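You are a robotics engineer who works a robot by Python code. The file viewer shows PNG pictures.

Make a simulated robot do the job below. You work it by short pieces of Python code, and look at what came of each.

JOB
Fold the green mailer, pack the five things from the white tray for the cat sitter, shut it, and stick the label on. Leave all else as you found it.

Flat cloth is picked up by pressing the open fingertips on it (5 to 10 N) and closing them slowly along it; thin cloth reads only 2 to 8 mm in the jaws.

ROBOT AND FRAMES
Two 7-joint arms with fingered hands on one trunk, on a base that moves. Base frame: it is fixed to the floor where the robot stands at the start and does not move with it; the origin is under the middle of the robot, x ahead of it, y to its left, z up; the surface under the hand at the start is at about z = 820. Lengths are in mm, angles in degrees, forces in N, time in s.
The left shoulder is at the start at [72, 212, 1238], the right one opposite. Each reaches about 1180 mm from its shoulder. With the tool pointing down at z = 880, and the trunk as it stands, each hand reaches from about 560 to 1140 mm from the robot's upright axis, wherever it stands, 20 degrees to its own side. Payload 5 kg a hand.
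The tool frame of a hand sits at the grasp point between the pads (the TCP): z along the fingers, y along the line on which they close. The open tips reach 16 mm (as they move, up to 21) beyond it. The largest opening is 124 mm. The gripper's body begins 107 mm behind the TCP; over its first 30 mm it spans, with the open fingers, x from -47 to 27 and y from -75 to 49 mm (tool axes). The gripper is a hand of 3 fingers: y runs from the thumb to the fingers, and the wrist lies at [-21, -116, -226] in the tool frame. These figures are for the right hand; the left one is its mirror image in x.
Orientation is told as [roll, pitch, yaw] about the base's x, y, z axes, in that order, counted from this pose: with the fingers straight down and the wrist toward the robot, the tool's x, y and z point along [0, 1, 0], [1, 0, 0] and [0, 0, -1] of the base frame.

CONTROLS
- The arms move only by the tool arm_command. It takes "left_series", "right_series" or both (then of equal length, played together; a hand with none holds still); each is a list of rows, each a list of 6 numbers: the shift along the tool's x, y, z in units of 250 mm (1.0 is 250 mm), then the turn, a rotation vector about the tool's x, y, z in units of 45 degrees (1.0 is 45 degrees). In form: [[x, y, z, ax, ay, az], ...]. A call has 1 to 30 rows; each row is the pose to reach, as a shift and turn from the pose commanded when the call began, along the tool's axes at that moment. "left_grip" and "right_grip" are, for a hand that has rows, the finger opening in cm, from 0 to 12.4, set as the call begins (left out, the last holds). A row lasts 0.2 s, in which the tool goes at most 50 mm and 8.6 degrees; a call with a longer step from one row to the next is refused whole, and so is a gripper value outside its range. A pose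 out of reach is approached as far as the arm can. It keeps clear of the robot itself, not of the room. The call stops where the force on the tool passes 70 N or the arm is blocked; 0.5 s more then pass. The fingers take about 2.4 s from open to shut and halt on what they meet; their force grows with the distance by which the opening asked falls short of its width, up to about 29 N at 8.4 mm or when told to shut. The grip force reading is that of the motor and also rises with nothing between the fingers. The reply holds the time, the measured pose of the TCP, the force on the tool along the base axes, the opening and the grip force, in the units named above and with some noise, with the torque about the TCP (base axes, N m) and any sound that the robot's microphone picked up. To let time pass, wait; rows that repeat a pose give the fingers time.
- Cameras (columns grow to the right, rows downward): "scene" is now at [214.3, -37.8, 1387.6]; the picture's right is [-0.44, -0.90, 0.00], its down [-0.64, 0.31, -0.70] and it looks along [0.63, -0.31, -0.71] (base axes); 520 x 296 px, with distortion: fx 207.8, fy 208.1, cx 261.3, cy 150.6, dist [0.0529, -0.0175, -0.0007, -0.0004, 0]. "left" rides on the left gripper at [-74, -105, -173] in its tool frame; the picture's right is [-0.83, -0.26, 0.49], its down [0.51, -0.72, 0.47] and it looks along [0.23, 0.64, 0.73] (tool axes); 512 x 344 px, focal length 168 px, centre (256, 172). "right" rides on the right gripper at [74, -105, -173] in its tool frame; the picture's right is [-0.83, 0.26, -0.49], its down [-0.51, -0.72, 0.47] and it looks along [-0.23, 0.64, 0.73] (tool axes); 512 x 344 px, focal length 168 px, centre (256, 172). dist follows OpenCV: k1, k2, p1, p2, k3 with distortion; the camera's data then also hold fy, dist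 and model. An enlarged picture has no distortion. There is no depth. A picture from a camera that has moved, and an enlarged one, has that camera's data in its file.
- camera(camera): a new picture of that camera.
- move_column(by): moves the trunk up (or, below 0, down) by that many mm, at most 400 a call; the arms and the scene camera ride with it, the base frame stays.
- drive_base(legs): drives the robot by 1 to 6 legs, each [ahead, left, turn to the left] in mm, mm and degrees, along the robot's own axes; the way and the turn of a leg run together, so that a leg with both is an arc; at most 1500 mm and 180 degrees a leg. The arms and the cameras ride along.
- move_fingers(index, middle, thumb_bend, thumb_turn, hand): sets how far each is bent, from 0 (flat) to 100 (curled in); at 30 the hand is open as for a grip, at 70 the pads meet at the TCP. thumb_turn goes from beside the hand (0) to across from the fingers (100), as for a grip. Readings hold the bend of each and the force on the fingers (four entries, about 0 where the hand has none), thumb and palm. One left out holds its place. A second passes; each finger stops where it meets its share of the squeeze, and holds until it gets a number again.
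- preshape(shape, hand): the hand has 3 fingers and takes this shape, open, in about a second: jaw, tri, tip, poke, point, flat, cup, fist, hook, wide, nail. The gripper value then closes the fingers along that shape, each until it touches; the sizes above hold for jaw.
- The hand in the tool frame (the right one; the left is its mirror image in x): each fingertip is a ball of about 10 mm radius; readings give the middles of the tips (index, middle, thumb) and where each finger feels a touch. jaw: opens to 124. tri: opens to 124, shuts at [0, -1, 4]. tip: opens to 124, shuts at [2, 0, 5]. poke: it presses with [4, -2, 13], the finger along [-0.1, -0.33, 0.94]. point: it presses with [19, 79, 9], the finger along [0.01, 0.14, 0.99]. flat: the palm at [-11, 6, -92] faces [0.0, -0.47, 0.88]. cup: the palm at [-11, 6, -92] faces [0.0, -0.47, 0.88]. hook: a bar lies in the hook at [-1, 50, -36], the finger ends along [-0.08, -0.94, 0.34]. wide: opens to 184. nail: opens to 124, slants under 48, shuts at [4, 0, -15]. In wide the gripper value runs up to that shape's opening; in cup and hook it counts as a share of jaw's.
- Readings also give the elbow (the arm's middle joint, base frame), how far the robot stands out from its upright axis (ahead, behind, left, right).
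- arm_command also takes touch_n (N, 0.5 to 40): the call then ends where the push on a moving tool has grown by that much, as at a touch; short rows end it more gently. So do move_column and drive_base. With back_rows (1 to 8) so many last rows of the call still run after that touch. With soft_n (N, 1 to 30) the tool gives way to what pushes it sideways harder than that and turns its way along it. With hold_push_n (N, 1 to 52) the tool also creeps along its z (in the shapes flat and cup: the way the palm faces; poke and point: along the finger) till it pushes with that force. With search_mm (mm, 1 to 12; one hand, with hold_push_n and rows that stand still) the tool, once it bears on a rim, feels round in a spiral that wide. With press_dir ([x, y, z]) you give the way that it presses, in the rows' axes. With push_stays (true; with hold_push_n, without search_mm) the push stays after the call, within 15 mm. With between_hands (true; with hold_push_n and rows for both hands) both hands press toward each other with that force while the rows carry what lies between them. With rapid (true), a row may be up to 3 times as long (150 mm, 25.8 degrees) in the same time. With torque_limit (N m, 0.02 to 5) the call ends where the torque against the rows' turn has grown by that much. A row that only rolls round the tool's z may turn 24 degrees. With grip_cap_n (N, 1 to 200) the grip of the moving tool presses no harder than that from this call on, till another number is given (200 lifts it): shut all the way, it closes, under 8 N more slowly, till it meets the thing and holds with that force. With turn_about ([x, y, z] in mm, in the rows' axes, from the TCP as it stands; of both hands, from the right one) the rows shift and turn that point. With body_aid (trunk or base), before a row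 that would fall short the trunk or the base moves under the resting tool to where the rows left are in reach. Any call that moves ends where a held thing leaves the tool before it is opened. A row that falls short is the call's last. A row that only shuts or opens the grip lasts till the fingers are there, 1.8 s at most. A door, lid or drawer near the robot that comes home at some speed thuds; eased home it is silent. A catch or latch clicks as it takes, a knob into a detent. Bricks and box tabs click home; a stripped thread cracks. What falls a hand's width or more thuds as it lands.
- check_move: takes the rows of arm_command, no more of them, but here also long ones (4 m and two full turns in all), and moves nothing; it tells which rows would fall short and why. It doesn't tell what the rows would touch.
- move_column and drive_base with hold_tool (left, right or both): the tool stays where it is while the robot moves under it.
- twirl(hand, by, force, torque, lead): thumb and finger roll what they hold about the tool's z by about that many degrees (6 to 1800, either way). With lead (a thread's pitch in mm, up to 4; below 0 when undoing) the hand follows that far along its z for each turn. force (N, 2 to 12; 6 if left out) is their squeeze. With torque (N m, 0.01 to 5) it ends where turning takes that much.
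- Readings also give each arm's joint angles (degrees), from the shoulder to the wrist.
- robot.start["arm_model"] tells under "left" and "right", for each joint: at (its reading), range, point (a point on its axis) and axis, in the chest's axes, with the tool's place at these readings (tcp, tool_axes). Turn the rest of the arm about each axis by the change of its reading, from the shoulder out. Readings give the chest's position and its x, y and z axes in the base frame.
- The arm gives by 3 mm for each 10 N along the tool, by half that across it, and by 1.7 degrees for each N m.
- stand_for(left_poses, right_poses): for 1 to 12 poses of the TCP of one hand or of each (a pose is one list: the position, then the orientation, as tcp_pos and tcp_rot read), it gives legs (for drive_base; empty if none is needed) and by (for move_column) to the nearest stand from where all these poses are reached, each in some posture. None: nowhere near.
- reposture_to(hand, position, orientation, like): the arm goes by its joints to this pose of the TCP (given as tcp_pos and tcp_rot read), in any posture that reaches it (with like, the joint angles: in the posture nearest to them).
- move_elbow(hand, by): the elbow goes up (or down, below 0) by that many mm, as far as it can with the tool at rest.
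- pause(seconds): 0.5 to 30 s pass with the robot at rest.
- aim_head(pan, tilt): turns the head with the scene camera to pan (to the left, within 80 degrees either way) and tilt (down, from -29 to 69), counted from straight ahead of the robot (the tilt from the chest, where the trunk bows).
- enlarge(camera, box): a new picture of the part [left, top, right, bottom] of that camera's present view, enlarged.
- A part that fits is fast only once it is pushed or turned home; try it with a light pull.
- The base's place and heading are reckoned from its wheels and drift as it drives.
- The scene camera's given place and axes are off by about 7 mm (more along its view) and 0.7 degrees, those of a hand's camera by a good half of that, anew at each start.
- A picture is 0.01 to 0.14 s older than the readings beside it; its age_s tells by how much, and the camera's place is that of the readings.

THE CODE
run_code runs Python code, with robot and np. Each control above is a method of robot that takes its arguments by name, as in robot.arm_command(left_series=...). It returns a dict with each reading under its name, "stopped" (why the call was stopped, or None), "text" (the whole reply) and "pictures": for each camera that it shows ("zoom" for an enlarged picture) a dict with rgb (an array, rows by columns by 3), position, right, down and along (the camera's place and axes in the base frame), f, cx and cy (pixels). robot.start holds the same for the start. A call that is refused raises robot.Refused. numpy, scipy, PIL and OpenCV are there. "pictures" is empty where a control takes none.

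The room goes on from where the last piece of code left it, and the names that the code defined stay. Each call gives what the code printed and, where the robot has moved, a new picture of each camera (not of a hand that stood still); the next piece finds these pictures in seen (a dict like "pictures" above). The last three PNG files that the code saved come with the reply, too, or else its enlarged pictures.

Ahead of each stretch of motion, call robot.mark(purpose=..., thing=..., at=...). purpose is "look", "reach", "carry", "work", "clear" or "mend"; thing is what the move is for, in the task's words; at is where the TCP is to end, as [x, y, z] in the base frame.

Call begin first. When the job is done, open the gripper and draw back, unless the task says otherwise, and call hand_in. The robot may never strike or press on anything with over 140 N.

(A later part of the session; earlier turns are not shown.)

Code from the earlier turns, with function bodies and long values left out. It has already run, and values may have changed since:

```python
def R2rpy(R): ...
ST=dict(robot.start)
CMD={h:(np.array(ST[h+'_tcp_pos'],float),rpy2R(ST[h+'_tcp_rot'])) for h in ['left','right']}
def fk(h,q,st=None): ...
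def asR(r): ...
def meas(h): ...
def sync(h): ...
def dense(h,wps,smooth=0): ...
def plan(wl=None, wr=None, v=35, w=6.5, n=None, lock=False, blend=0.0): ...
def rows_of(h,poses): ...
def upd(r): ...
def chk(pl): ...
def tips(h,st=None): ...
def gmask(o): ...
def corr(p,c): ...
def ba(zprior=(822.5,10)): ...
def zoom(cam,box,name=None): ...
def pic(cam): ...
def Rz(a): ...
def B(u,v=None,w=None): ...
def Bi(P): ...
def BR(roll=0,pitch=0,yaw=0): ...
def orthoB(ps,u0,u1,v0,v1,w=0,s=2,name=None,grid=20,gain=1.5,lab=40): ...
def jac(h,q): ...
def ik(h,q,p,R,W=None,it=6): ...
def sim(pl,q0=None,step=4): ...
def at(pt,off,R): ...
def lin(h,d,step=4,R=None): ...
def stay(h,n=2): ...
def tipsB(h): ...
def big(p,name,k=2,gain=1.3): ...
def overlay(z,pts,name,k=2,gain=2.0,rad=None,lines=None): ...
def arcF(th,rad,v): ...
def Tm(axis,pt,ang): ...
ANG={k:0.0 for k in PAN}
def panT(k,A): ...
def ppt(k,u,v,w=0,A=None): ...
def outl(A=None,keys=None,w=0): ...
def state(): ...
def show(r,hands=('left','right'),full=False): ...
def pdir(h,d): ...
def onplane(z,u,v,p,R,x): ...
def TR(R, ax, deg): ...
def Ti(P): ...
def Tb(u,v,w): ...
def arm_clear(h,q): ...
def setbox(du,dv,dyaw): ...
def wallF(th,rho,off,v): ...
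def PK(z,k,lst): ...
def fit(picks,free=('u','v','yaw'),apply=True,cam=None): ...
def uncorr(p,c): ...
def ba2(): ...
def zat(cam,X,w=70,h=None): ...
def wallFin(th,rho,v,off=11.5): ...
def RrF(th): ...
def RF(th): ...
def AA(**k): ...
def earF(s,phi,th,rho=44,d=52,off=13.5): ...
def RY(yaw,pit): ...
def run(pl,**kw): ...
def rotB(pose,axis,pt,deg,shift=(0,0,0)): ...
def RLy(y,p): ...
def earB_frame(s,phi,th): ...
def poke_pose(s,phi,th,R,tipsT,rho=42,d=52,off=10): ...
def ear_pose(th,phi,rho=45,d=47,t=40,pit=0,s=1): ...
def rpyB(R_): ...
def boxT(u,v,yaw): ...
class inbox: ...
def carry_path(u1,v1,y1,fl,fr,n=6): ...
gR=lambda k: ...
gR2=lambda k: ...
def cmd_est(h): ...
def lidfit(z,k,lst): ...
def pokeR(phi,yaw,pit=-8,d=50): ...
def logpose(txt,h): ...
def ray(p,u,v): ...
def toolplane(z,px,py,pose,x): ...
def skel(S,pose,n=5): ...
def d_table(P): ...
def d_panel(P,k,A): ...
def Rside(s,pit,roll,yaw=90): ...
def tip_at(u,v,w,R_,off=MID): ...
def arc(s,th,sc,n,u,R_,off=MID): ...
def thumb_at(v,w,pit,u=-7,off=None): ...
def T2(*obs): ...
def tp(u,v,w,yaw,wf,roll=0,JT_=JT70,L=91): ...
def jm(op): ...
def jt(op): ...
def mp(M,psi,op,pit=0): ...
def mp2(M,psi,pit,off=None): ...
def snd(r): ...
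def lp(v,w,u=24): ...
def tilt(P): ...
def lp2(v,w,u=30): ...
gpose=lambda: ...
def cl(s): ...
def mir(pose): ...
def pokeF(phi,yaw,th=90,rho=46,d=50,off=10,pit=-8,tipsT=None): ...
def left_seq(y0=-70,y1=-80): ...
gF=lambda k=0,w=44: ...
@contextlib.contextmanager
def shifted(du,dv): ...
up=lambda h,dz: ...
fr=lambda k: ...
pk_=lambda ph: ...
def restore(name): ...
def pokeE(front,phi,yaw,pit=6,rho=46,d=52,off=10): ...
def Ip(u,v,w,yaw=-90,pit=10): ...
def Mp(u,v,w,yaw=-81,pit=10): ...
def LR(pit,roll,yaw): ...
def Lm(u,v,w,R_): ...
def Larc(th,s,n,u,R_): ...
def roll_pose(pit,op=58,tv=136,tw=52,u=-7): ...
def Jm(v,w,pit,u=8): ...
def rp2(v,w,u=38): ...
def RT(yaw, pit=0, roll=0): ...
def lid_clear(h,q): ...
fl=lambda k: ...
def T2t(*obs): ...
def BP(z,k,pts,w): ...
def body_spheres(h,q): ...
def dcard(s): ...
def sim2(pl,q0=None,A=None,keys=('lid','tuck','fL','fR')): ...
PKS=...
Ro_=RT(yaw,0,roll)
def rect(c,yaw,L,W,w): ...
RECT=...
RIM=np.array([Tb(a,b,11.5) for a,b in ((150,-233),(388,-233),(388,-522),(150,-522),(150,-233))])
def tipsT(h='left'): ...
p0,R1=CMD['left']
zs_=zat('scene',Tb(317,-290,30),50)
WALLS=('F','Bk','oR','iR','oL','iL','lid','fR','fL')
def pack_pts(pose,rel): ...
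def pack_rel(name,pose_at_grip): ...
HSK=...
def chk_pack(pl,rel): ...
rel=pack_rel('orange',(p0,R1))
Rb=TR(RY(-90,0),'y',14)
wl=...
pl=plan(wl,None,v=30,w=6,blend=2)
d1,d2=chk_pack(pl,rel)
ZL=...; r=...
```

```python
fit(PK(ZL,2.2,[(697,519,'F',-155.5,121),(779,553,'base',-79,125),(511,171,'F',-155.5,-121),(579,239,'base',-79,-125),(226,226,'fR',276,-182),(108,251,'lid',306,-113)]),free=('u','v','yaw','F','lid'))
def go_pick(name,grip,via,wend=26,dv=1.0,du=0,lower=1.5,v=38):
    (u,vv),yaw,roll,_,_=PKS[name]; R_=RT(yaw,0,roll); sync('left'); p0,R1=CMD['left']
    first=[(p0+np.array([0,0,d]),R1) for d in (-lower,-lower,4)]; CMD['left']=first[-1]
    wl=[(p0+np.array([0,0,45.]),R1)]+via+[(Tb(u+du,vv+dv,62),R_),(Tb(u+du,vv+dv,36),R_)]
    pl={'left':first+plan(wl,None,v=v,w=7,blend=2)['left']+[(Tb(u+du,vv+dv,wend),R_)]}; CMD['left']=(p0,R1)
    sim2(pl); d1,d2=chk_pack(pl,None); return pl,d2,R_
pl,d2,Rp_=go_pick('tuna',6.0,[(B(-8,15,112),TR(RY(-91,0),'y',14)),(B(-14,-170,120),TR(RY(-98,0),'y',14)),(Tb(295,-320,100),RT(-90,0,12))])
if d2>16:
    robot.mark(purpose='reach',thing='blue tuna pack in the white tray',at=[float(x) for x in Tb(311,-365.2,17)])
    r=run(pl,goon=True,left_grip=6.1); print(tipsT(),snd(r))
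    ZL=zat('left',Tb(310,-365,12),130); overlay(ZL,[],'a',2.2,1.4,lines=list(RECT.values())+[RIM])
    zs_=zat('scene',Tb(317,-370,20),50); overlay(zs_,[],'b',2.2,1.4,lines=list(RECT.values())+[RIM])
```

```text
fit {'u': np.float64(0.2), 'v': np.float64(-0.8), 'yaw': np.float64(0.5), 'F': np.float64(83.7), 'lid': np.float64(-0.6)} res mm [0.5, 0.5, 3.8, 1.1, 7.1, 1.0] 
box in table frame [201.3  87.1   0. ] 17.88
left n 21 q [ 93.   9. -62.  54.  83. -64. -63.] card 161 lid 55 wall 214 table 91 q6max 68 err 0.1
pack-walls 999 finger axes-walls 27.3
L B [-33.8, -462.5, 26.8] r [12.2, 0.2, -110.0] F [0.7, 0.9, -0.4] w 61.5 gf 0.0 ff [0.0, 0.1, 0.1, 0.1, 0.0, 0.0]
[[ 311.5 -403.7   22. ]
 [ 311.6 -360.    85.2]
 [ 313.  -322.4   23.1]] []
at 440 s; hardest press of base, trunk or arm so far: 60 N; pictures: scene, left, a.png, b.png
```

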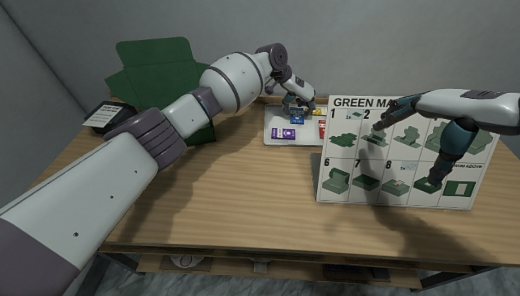

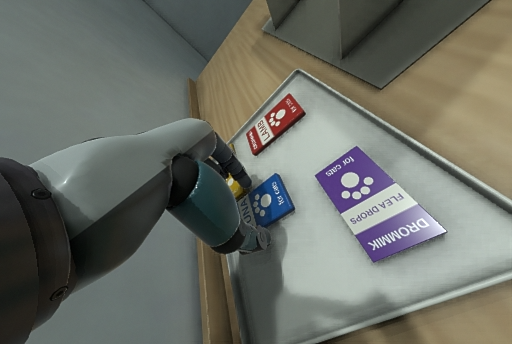

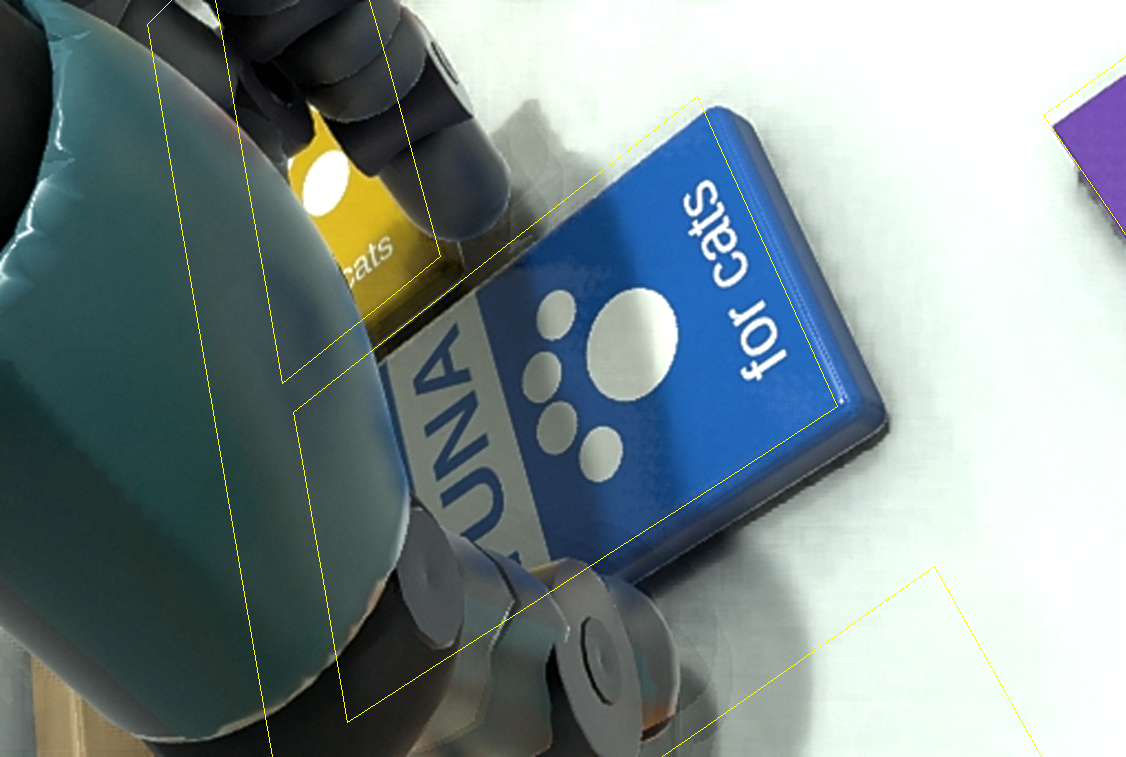

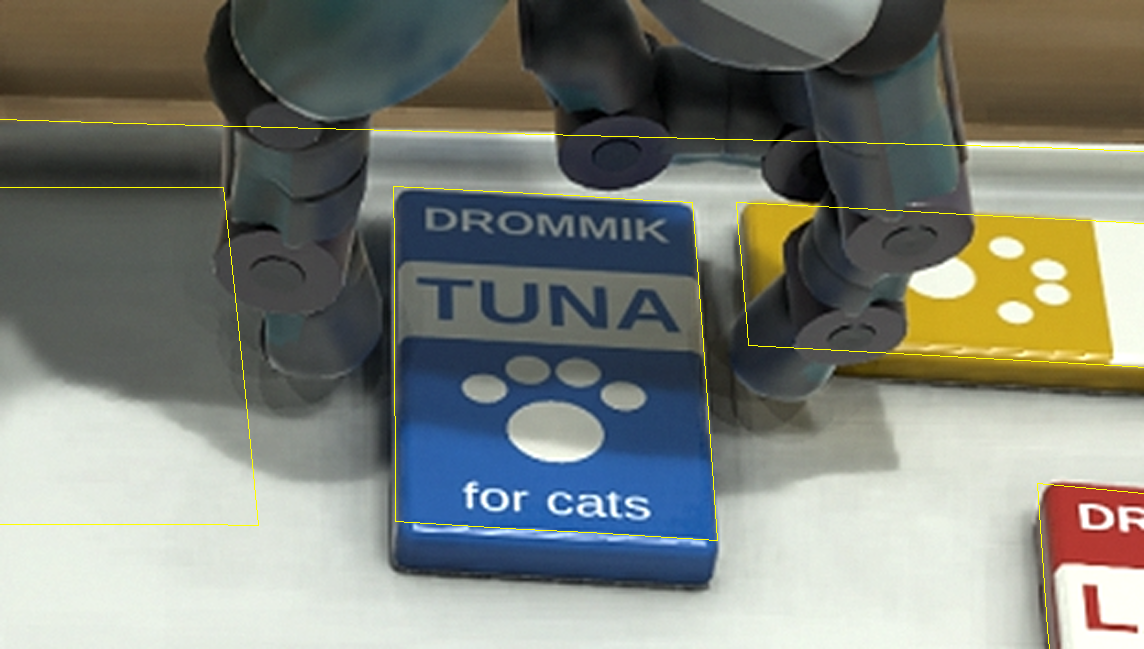

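```python
def pinch(u,v,R_,cap=12,w=14.5,via=None):
    sync('left'); pl=plan((via or [])+[(Tb(u,v,w),R_)],None,v=3.2); r=run(pl,touch_n=3.5,quiet=True); print('down',tipsT().tolist(),r.get('left_touch'))
    if max(tipsT()[0,2],tipsT()[2,2])>16.5: return False
    r=run(stay('left',1),left_grip=0,grip_cap_n=cap); ff=ST['left_finger forces']; sync('left')
    return ff[0]>4 and ff[4]>4 and ST['left_grip_width']>30
def carry_in(name,via,u,v,w,Rb,v_=32):
    sync('left'); p0,R1=CMD['left']; rel=pack_rel(name,(p0,R1)); h=Ti(p0)[2]-1.5
    first=[(p0+np.array([0,0,d]),R1) for d in (4,12,26)]; CMD['left']=first[-1]
    pl={'left':first+plan(via+[(B(u,v,max(w+h+45,100)),Rb),(B(u,v,w+h+14),Rb)],None,v=v_,w=6.5,blend=2)['left']+[(B(u,v,w+h+5),Rb),(B(u,v,w+h+1),Rb)]}; CMD['left']=(p0,R1)
    sim2(pl); d1,d2=chk_pack(pl,rel); return pl,d1,d2
ok=pinch(311,-365,Rp_); print(ok)
if ok:
    Rb=TR(RY(-90,0),'y',12)
    pl,d1,d2=carry_in('tuna',[(Tb(300,-335,92),Rp_),(B(-20,-225,122),TR(RY(-98,0),'y',12)),(B(-14,-85,120),Rb)],-12,-42,0,Rb)
    if d1>10 and d2>16:
        robot.mark(purpose='carry',thing='blue tuna pack, into the mailer',at=[float(x) for x in pl['left'][-1][0]])
        r=run(pl); print(tipsB('left'),snd(r))
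ZL=zoom('left',[170,60,370,280]); overlay(ZL,[],'a',2.2,2.0,lines=outl(ANG,keys=['base','F','Bk','iR','iL']))
```

```text
STOPPED: stopped in row 4 (left hand): the force on the tool changed by as much as was asked; the commanded pose now lies on the row's line, as far along as the tool got
down [[311.6, -407.7, 14.5], [312.1, -363.5, 77.5], [313.8, -325.8, 14.6]] None
L B [-34.8, -465.3, 19.0] r [12.2, -0.2, -110.4] F [0.1, 0.2, 0.5] w 47.7 gf 12.1 ff [9.6, 0.0, 0.0, 0.1, 9.9, 0.0]
  > left_touch: [[-1.1, 26.2, 6.0], -, [-1.6, -27.8, 5.6]]
True
left n 22 q [ 77.  53. -51.  89.  87. -60. -53.] card 160 lid 56 wall 246 table 94 q6max 69 err 0.1
pack-walls 20.8 finger axes-walls 24.0
L B [-11.0, -41.6, 18.5] r [11.5, 0.4, -90.2] F [-0.2, 0.6, -0.4] w 47.1 gf 12.4 ff [9.6, 0.0, 0.1, 0.0, 9.3, 0.1]
  > left_touch: [[-1.2, 25.9, 5.7], -, [-1.5, -28.2, 7.1]]
[[-11.5 -74.8  13.4]
 [-12.1 -39.4  90.9]
 [-11.4  -6.1  14.8]] []
at 447 s; hardest press of base, trunk or arm so far: 60 N; pictures: scene, left, a.png
```

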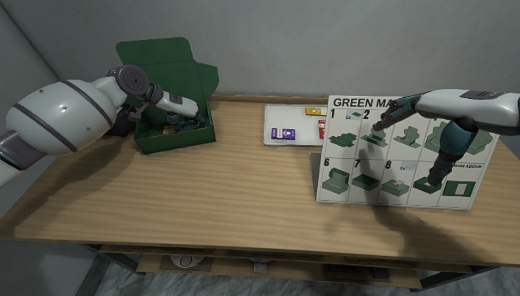

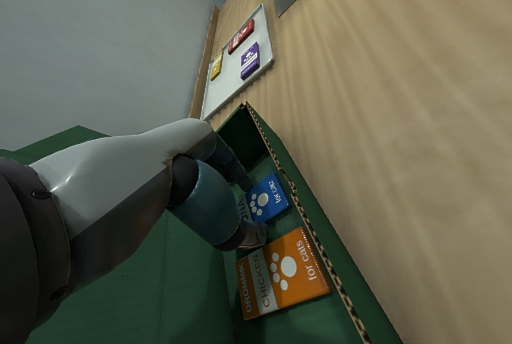

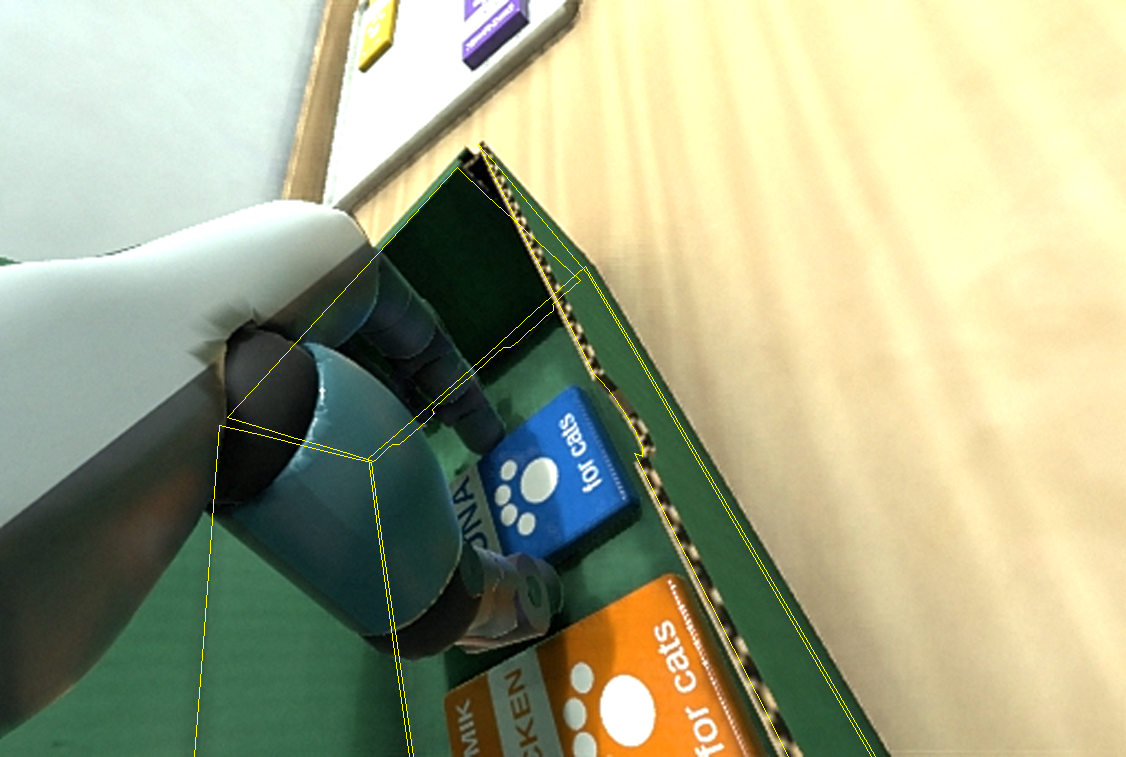

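```python
PKS['red']=((237,-473.5),-95.2,10,55,12.3)
pl,d2,Rp_=go_pick('red',5.8,[(B(-16,-52,112),TR(RY(-91,0),'y',12)),(B(-40,-220,118),TR(RY(-100,0),'y',12)),(Tb(240,-420,100),RT(-93,0,10))],wend=28,dv=2.5,lower=1.0)
if d2>16:
    robot.mark(purpose='reach',thing='red lamb pack in the white tray',at=[float(x) for x in Tb(237,-471,17)])
    r=run(pl,goon=True,left_grip=5.8); print(tipsT(),snd(r))
    ZL=zoom('left',[200,110,350,270]); overlay(ZL,[],'a',2.2,1.2,lines=list(RECT.values())+[RIM])
    z=zoom('scene',[110,100,230,165]); big(z,'b',2.2,1.6)
```

```text
left n 21 q [ 92.   4. -64.  61.  78. -65. -53.] card 65 lid 53 wall 249 table 93 q6max 69 err 0.0
pack-walls 999 finger axes-walls 22.8
L B [-135.3, -545.0, 28.0] r [10.3, -0.2, -112.6] F [0.3, 0.0, 0.4] w 58.3 gf 0.0 ff [0.1, 0.0, 0.0, 0.1, 0.0, 0.1]
[[ 235.7 -512.3   22.5]
 [ 242.6 -468.4   86.1]
 [ 244.1 -433.7   23.4]] []
at 452 s; hardest press of base, trunk or arm so far: 60 N; pictures: scene, left, a.png, b.png
```

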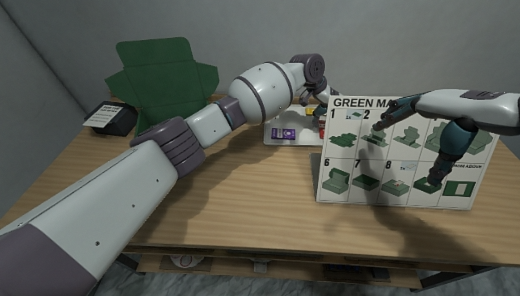

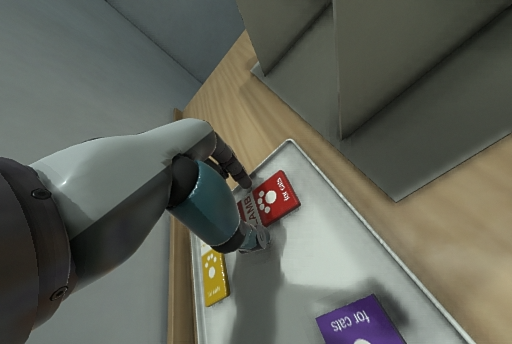

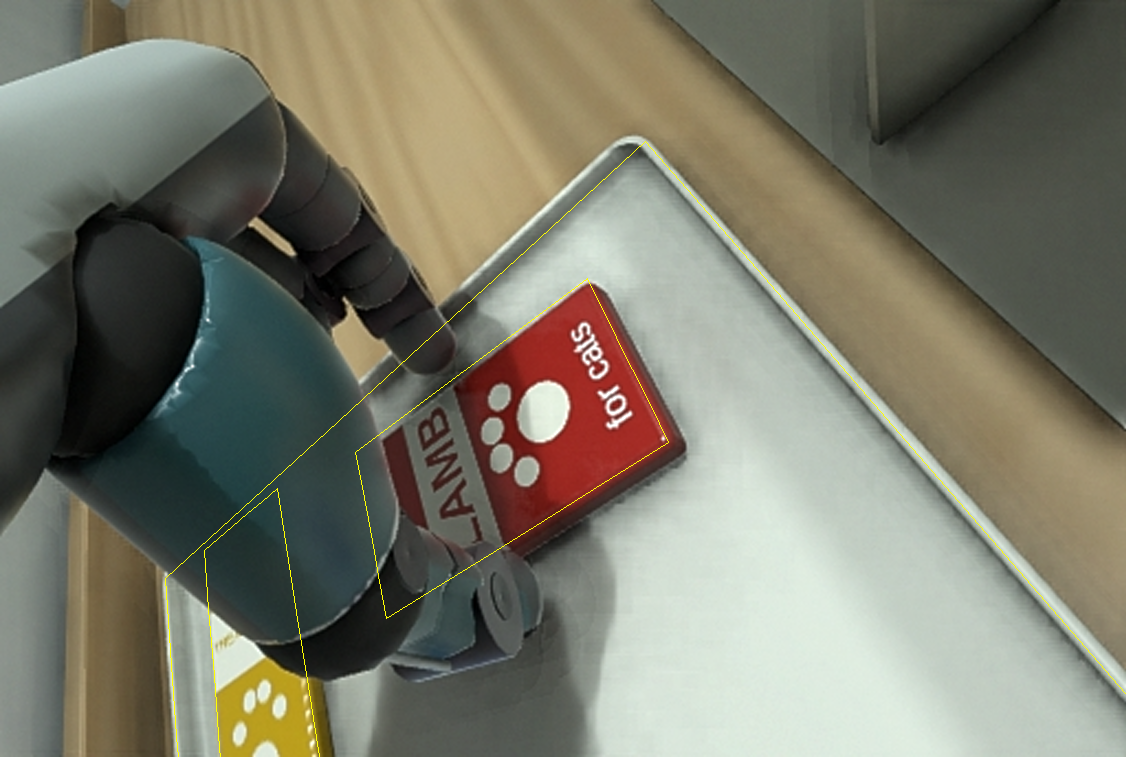

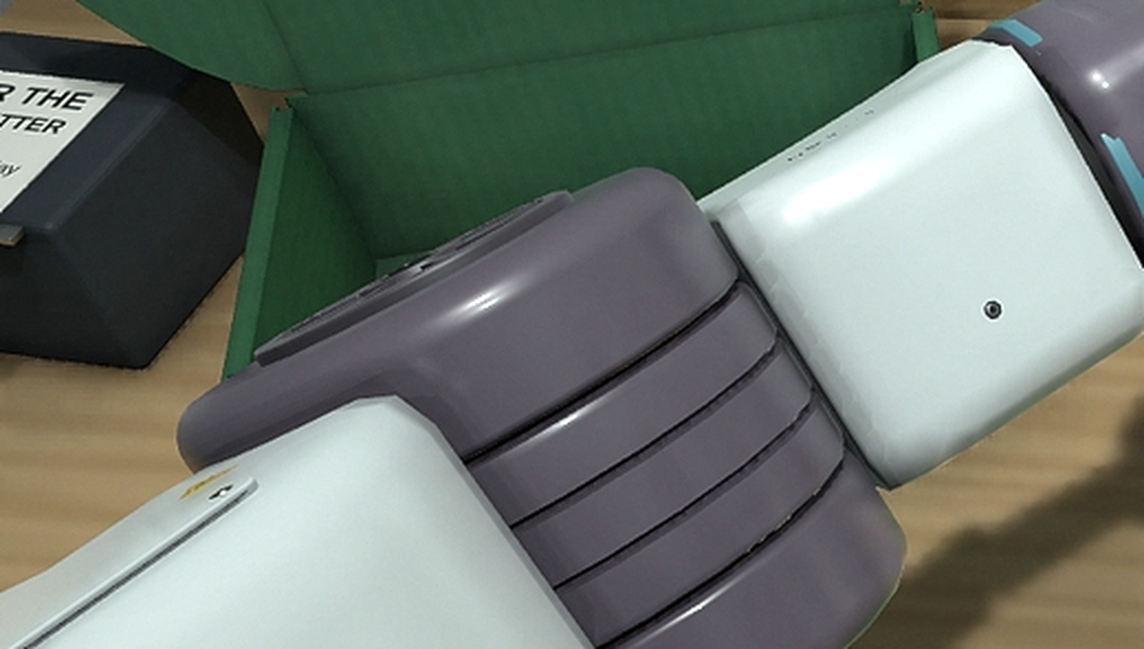

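```python
ok=pinch(237.5,-473,Rp_); print(ok)
if ok:
    Rb=TR(RY(-90,0),'y',10)
    pl,d1,d2=carry_in('red',[(Tb(243,-435,88),Rp_),(B(-45,-235,122),TR(RY(-100,0),'y',10)),(B(-14,-85,122),Rb)],-6,-41,10.5,Rb)
    if d1>10 and d2>16:
        robot.mark(purpose='carry',thing='red lamb pack, into the mailer',at=[float(x) for x in pl['left'][-1][0]])
        r=run(pl); print(tipsB('left'),snd(r))
ZL=zoom('left',[170,100,370,320]); overlay(ZL,[],'a',2.2,2.0,lines=outl(ANG,keys=['base','F']))
```

```text
STOPPED: stopped in row 5 (left hand): the force on the tool changed by as much as was asked; the commanded pose now lies on the row's line, as far along as the tool got
down [[234.3, -509.9, 14.8], [239.6, -466.7, 77.5], [241.5, -431.5, 14.9]] None
L B [-137.4, -542.0, 19.3] r [10.3, 0.2, -113.1] F [0.6, 0.1, 0.7] w 48.6 gf 12.4 ff [10.2, 0.0, 0.1, 0.0, 9.5, 0.0]
  > left_touch: [[-0.7, 27.2, 6.5], -, [-1.3, -27.5, 6.3]]
True
left n 24 q [ 77.  51. -49.  87.  88. -64. -54.] card 64 lid 43 wall 254 table 99 q6max 71 err 0.1
pack-walls 19.0 finger axes-walls 25.0
L B [-4.8, -42.1, 27.9] r [9.7, -0.2, -90.4] F [-0.5, -0.7, 0.3] w 49.0 gf 12.0 ff [10.5, 0.0, 0.1, 0.0, 10.0, 0.0]
  > left_touch: [[-0.5, 26.5, 5.8], -, [-0.6, -27.0, 6.0]]
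[[ -4.3 -76.4  23.1]
 [ -3.6 -37.7  99.3]
 [ -4.4  -8.8  24.9]] []
at 460 s; hardest press of base, trunk or arm so far: 60 N; pictures: scene, left, a.png
```

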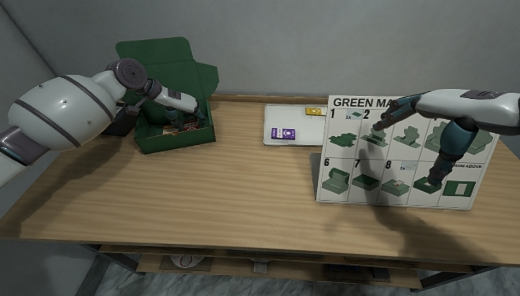

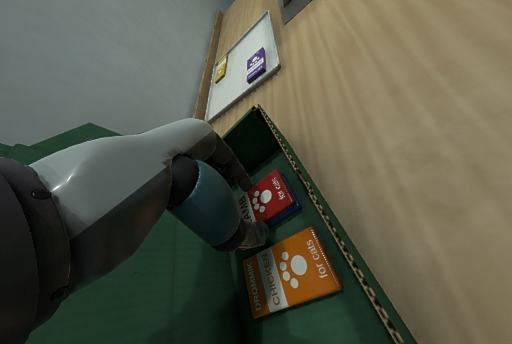

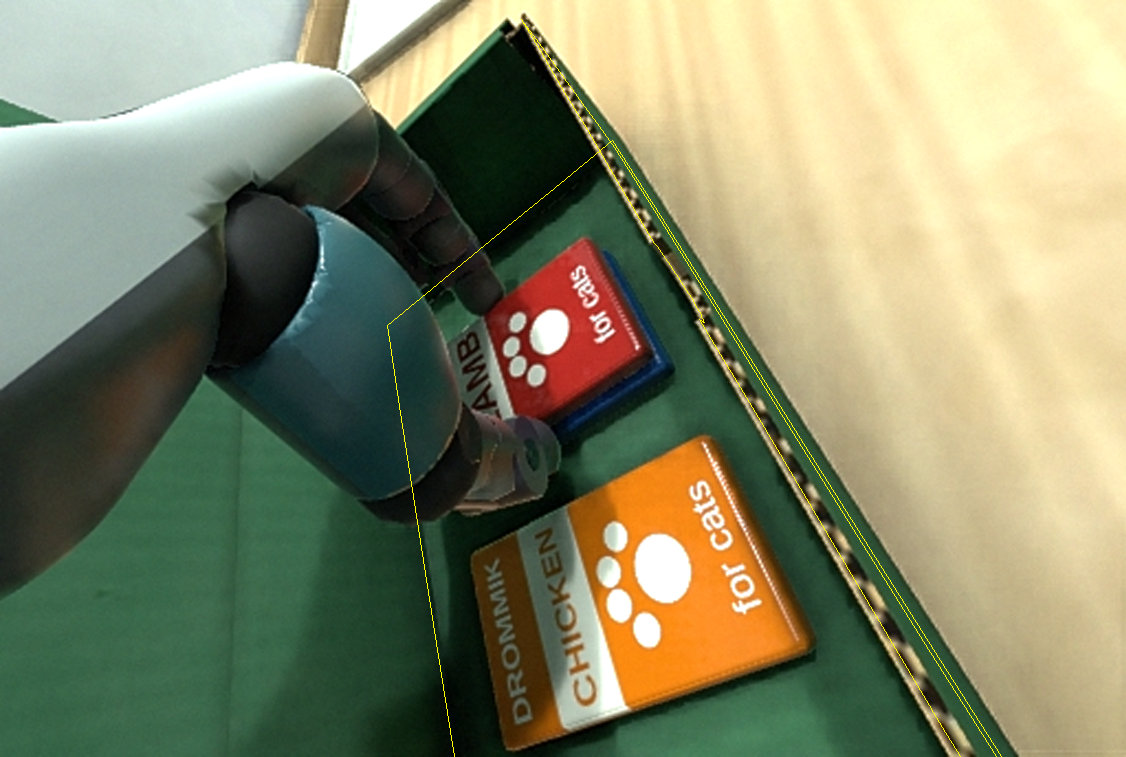

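```python
PKS['purple']=((205.6,-307.4),-1.2,-9,49,12.5)
pl,d2,Rp_=go_pick('purple',5.6,[(B(-14,-50,120),TR(RY(-86,0),'y',9)),(B(-60,-190,128),TR(RY(-52,0),'y',0)),(Tb(200,-280,100),RT(-7,0,-8))],wend=28,dv=1.0,du=1.0,lower=1.0)
if d2>16:
    robot.mark(purpose='reach',thing='purple flea drops pack in the white tray',at=[float(x) for x in Tb(206,-306,17)])
    r=run(pl,goon=True,left_grip=5.7); print(tipsT(),snd(r))
    ZL=zoom('left',[200,110,350,270]); overlay(ZL,[],'a',2.2,1.2,lines=list(RECT.values())+[RIM])
    zs_=zat('scene',Tb(205,-307,20),60); overlay(zs_,[],'b',2.2,1.4,lines=list(RECT.values())+[RIM])
```

```text
left n 18 q [ 80.  23. -60.  96.  29. -78.  62.] card 38 lid 40 wall 253 table 74 q6max 80 err 0.1
pack-walls 999 finger axes-walls 24.1
L B [-113.4, -377.3, 29.2] r [-9.0, 0.1, -18.8] F [0.6, -0.4, 0.3] w 57.2 gf 0.1 ff [0.0, 0.0, 0.0, 0.0, 0.0, 0.0]
[[ 245.9 -307.9   24.6]
 [ 205.4 -284.9   83.4]
 [ 169.9 -307.3   26.9]] []
at 464 s; hardest press of base, trunk or arm so far: 60 N; pictures: scene, left, a.png, b.png
```

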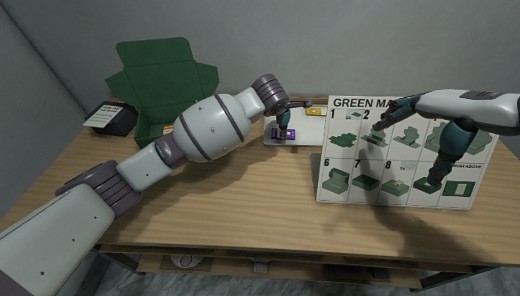

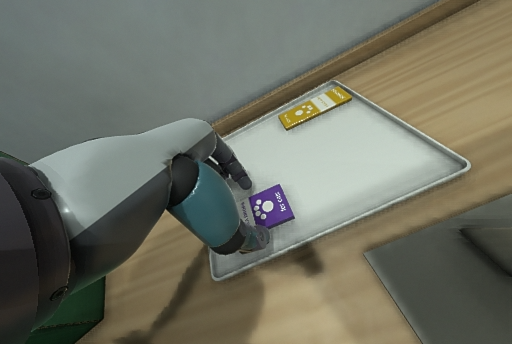

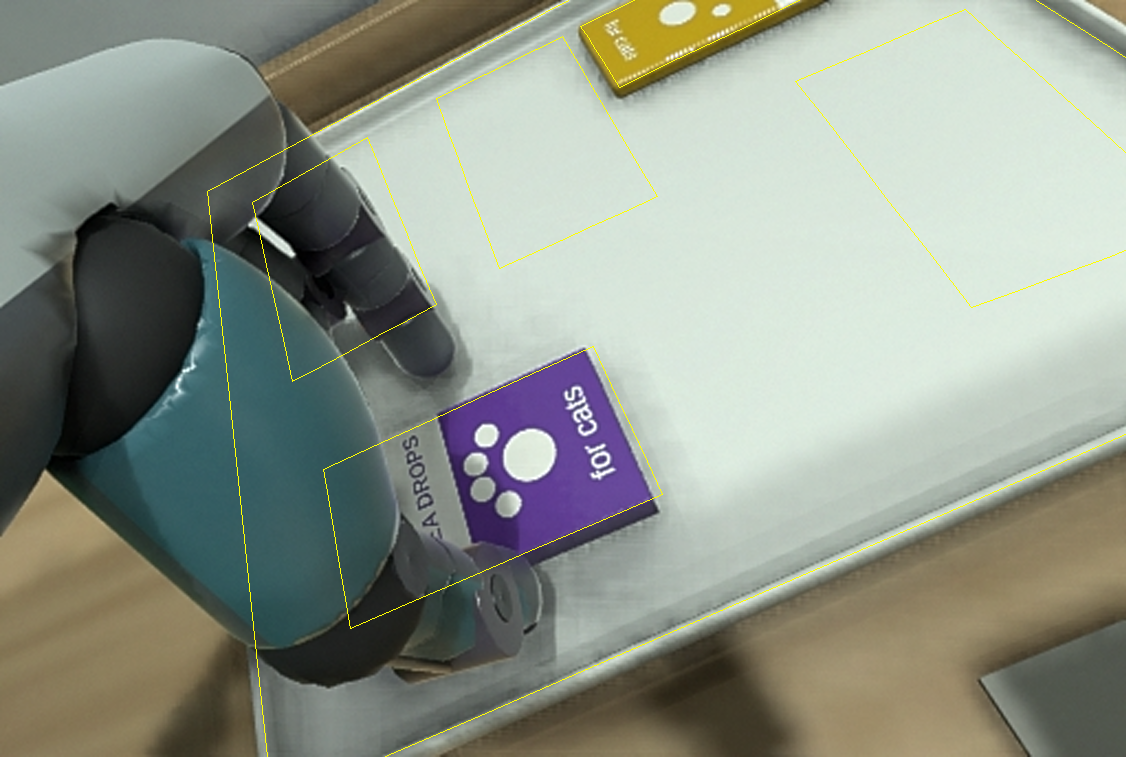

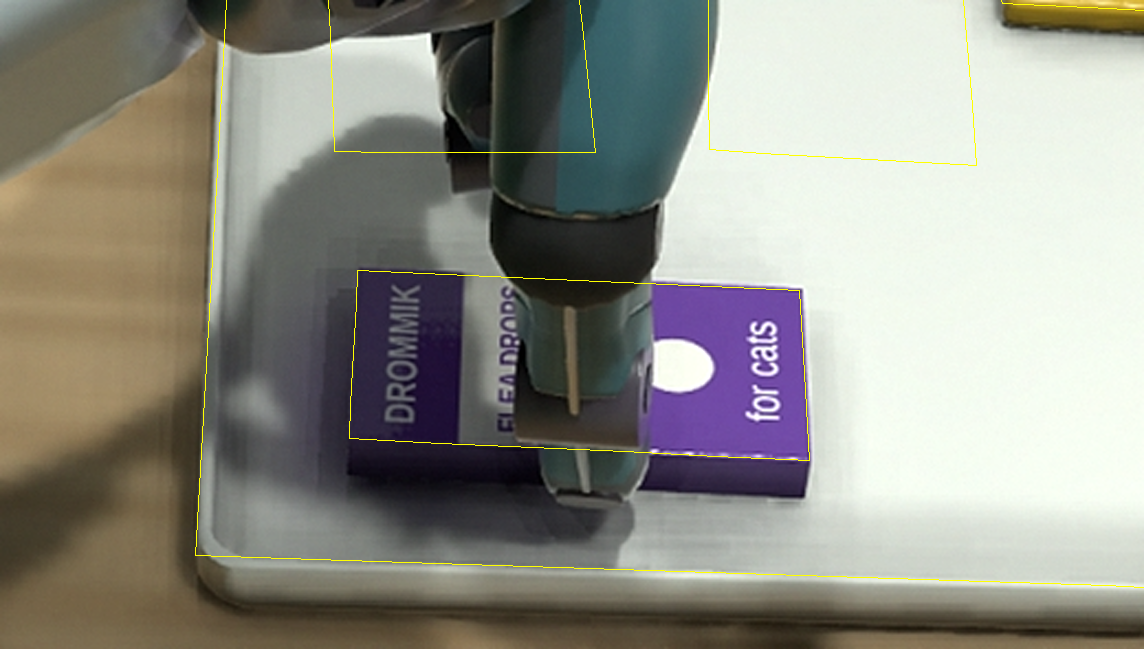

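```python
ZY=zat('left',Tb(346,-462,10),100); overlay(ZY,[],'b',2.2,1.2,lines=[RECT['yellow'],RIM])
ok=pinch(206.3,-306.5,Rp_); print(ok)
if ok:
    Rb=TR(RY(0,0),'y',-9)
    pl,d1,d2=carry_in('purple',[(Tb(212,-270,92),RT(1,0,-9)),(B(-16,-200,122),TR(RY(-8,0),'y',-9)),(B(-2,-40,122),Rb)],0,38,10.5,Rb)
    if d1>10 and d2>16:
        robot.mark(purpose='carry',thing='purple flea drops pack, into the mailer',at=[float(x) for x in pl['left'][-1][0]])
        r=run(pl); print(tipsB('left'),snd(r))
ZL=zoom('left',[170,80,400,300]); overlay(ZL,[],'a',2.2,2.0,lines=outl(ANG,keys=['base','F']))
```

```text
STOPPED: stopped in row 5 (left hand): the force on the tool changed by as much as was asked; the commanded pose now lies on the row's line, as far along as the tool got
down [[243.2, -307.8, 15.3], [202.8, -284.8, 74.2], [168.4, -306.8, 16.6]] [None, None, [7.7, -42.7, 16.2]]
False
at 466 s; hardest press of base, trunk or arm so far: 60 N; pictures: scene, left, b.png, a.png
```

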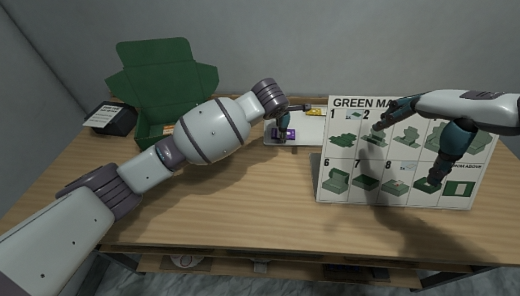

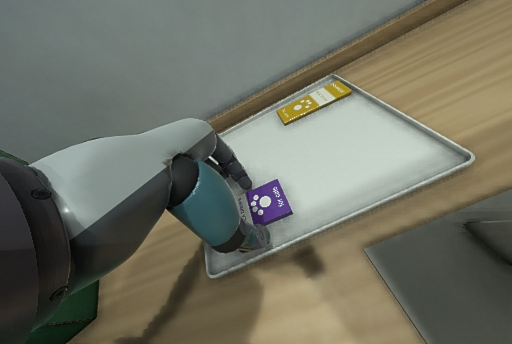

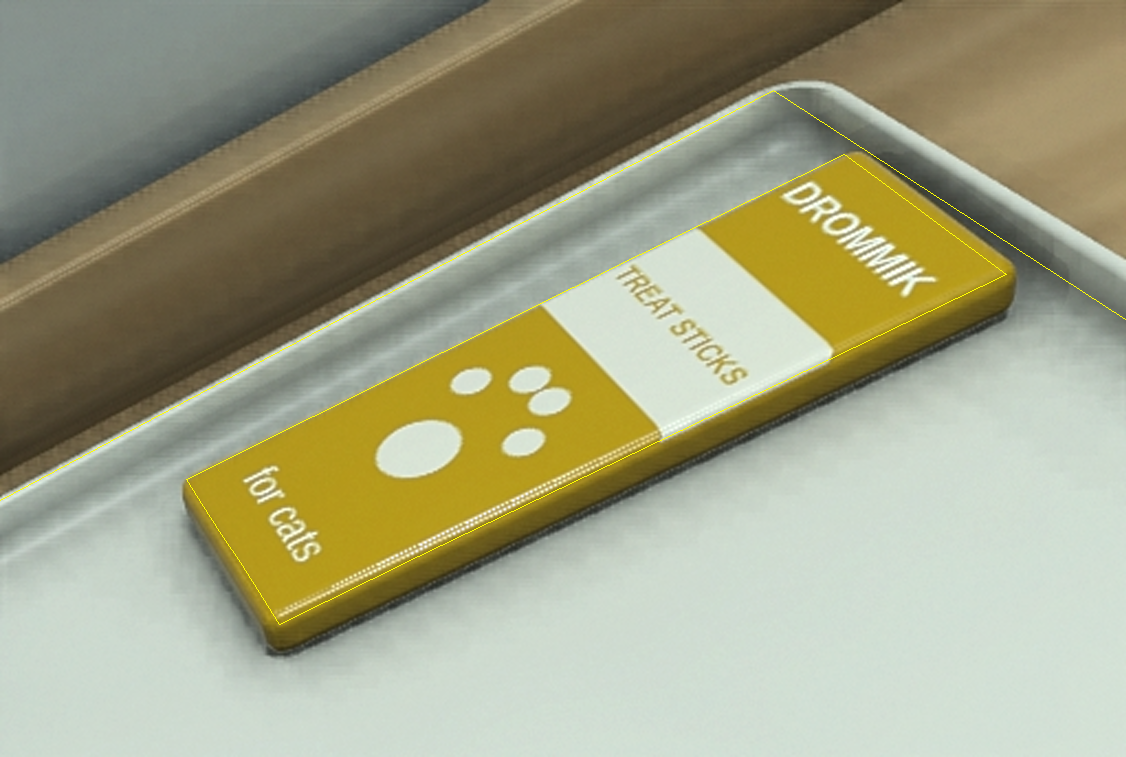

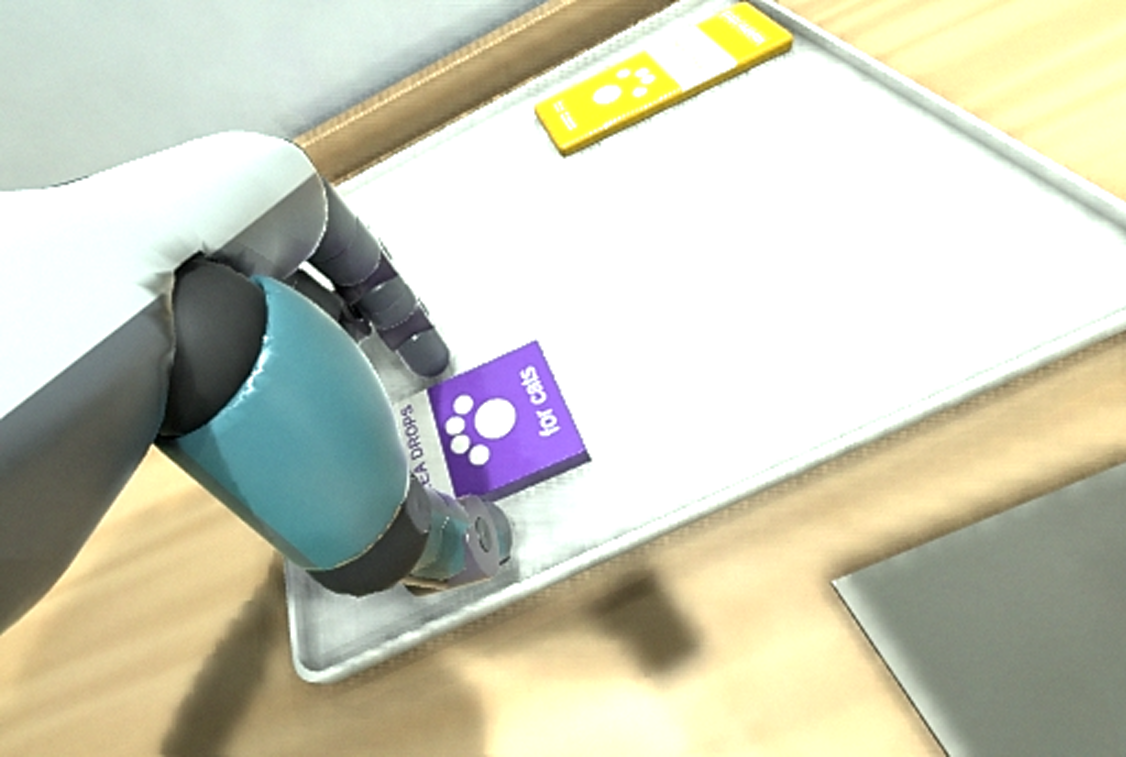

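```python
sync('left'); p0,R1=CMD['left']
r=run({'left':[(p0+np.array([0,0,-1.2]),R1)]},left_grip=0,grip_cap_n=12); ff=ST['left_finger forces']; print(tipsT(),ST['left_fingertips']); sync('left')
tch=ST.get('left_touch'); ok=ff[0]>6 and ff[4]>6 and ST['left_grip_width']>30 and tch[0][2]<8.5 and tch[2][2]<8.5; print(ok,tch)
if ok:
    Rb=TR(RY(0,0),'y',-9)
    pl,d1,d2=carry_in('purple',[(Tb(212,-270,92),RT(1,0,-9)),(B(-16,-200,122),TR(RY(-8,0),'y',-9)),(B(-2,-40,122),Rb)],0,38,10.5,Rb)
    if d1>10 and d2>16:
        robot.mark(purpose='carry',thing='purple flea drops pack, into the mailer',at=[float(x) for x in pl['left'][-1][0]])
        r=run(pl); print(tipsB('left'),snd(r))
ZL=zoom('left',[170,80,400,300]); overlay(ZL,[],'a',2.2,1.8,lines=outl(ANG,keys=['base','F']))
```

```text
L B [-115.6, -376.5, 19.8] r [-9.0, 0.2, -18.8] F [-0.7, -0.9, 3.5] w 48.5 gf 0.8 ff [0.6, 0.1, 0.1, 0.1, 4.3, 0.0]
  > left_touch: [[0.3, 24.4, 4.7], -, [7.1, -37.7, 14.0]]
[[ 239.8 -308.    14.9]
 [ 203.2 -284.8   74. ]
 [ 170.7 -306.9   16.7]] [[0.0, 33.0, 4.8], [13.1, -4.2, -56.9], [-0.2, -36.1, 3.3]]
False [[0.3, 24.4, 4.7], None, [7.1, -37.7, 14.0]]
at 466 s; hardest press of base, trunk or arm so far: 60 N; pictures: scene, left, a.png
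```

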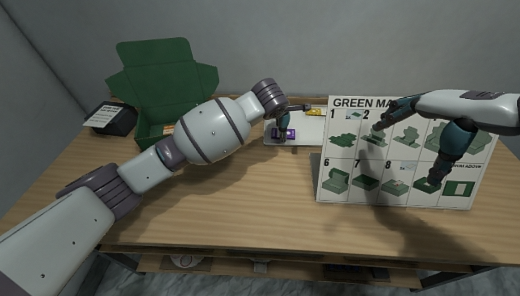

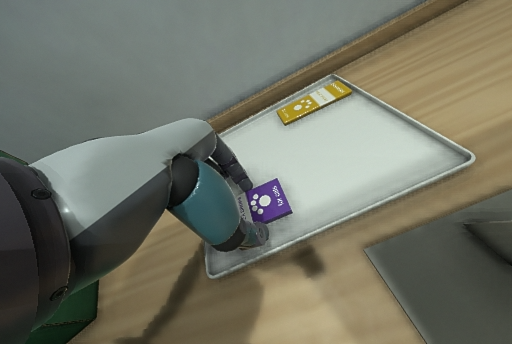

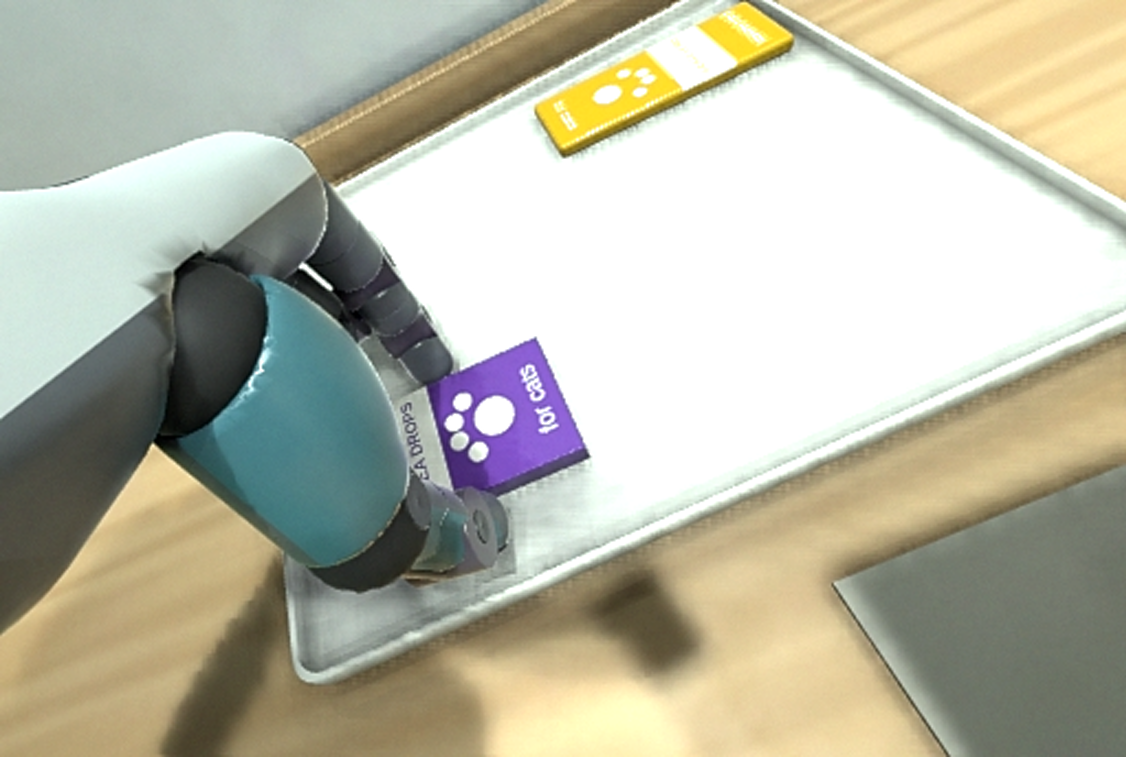

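```python
r=run(stay('left',1),left_grip=0,grip_cap_n=12); ff=ST['left_finger forces']; print(tipsT(),ST['left_fingertips']); sync('left')
tch=ST.get('left_touch'); ok=ff[0]>6 and ff[4]>6 and ST['left_grip_width']>30 and tch[0][2]<8.5 and tch[2][2]<9.5; print(ok,tch)
if ok:
    Rb=TR(RY(0,0),'y',-9)
    pl,d1,d2=carry_in('purple',[(Tb(212,-270,92),RT(1,0,-9)),(B(-16,-200,122),TR(RY(-8,0),'y',-9)),(B(-2,-40,122),Rb)],0,38,9.5,Rb)
    if d1>10 and d2>16:
        robot.mark(purpose='carry',thing='purple flea drops pack, into the mailer',at=[float(x) for x in pl['left'][-1][0]])
        r=run(pl); print(tipsB('left'),snd(r))
ZL=zoom('left',[170,80,400,300]); overlay(ZL,[],'a',2.2,1.8,lines=outl(ANG,keys=['base','F']))
```

```text
L B [-115.4, -377.7, 17.6] r [-9.0, 0.2, -18.8] F [-1.6, 0.1, 2.8] w 45.3 gf 12.1 ff [10.6, 0.0, 0.1, 0.0, 13.1, 0.0]
  > left_touch: [[-1.4, 22.5, 4.4], -, [0.6, -27.3, 7.2]]
[[ 237.9 -310.    12.2]
 [ 202.8 -284.7   76.9]
 [ 173.1 -307.8   15. ]] [[-0.9, 30.6, 5.5], [13.5, -5.1, -62.2], [-0.1, -34.3, 2.8]]
True [[-1.4, 22.5, 4.4], None, [0.6, -27.3, 7.2]]
left n 22 q [ 64.  58. -41. 103.  41. -67.  57.] card 35 lid 48 wall 217 table 64 q6max 84 err 0.2
pack-walls 27.8 finger axes-walls 31.2
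L B [2.9, 39.9, 28.8] r [-8.9, -0.3, -0.5] F [-0.1, -0.9, 3.0] w 44.2 gf 12.4 ff [12.1, 0.0, 0.0, 0.1, 13.7, 0.1]
  > left_touch: [[-0.9, 24.4, 4.6], -, [-0.3, -26.7, 6.7]]
[[ 33.6  37.9  23.7]
 [  0.1  63.4  97.1]
 [-30.4  38.5  25.8]] []
at 472 s; hardest press of base, trunk or arm so far: 60 N; pictures: scene, left, a.png
```

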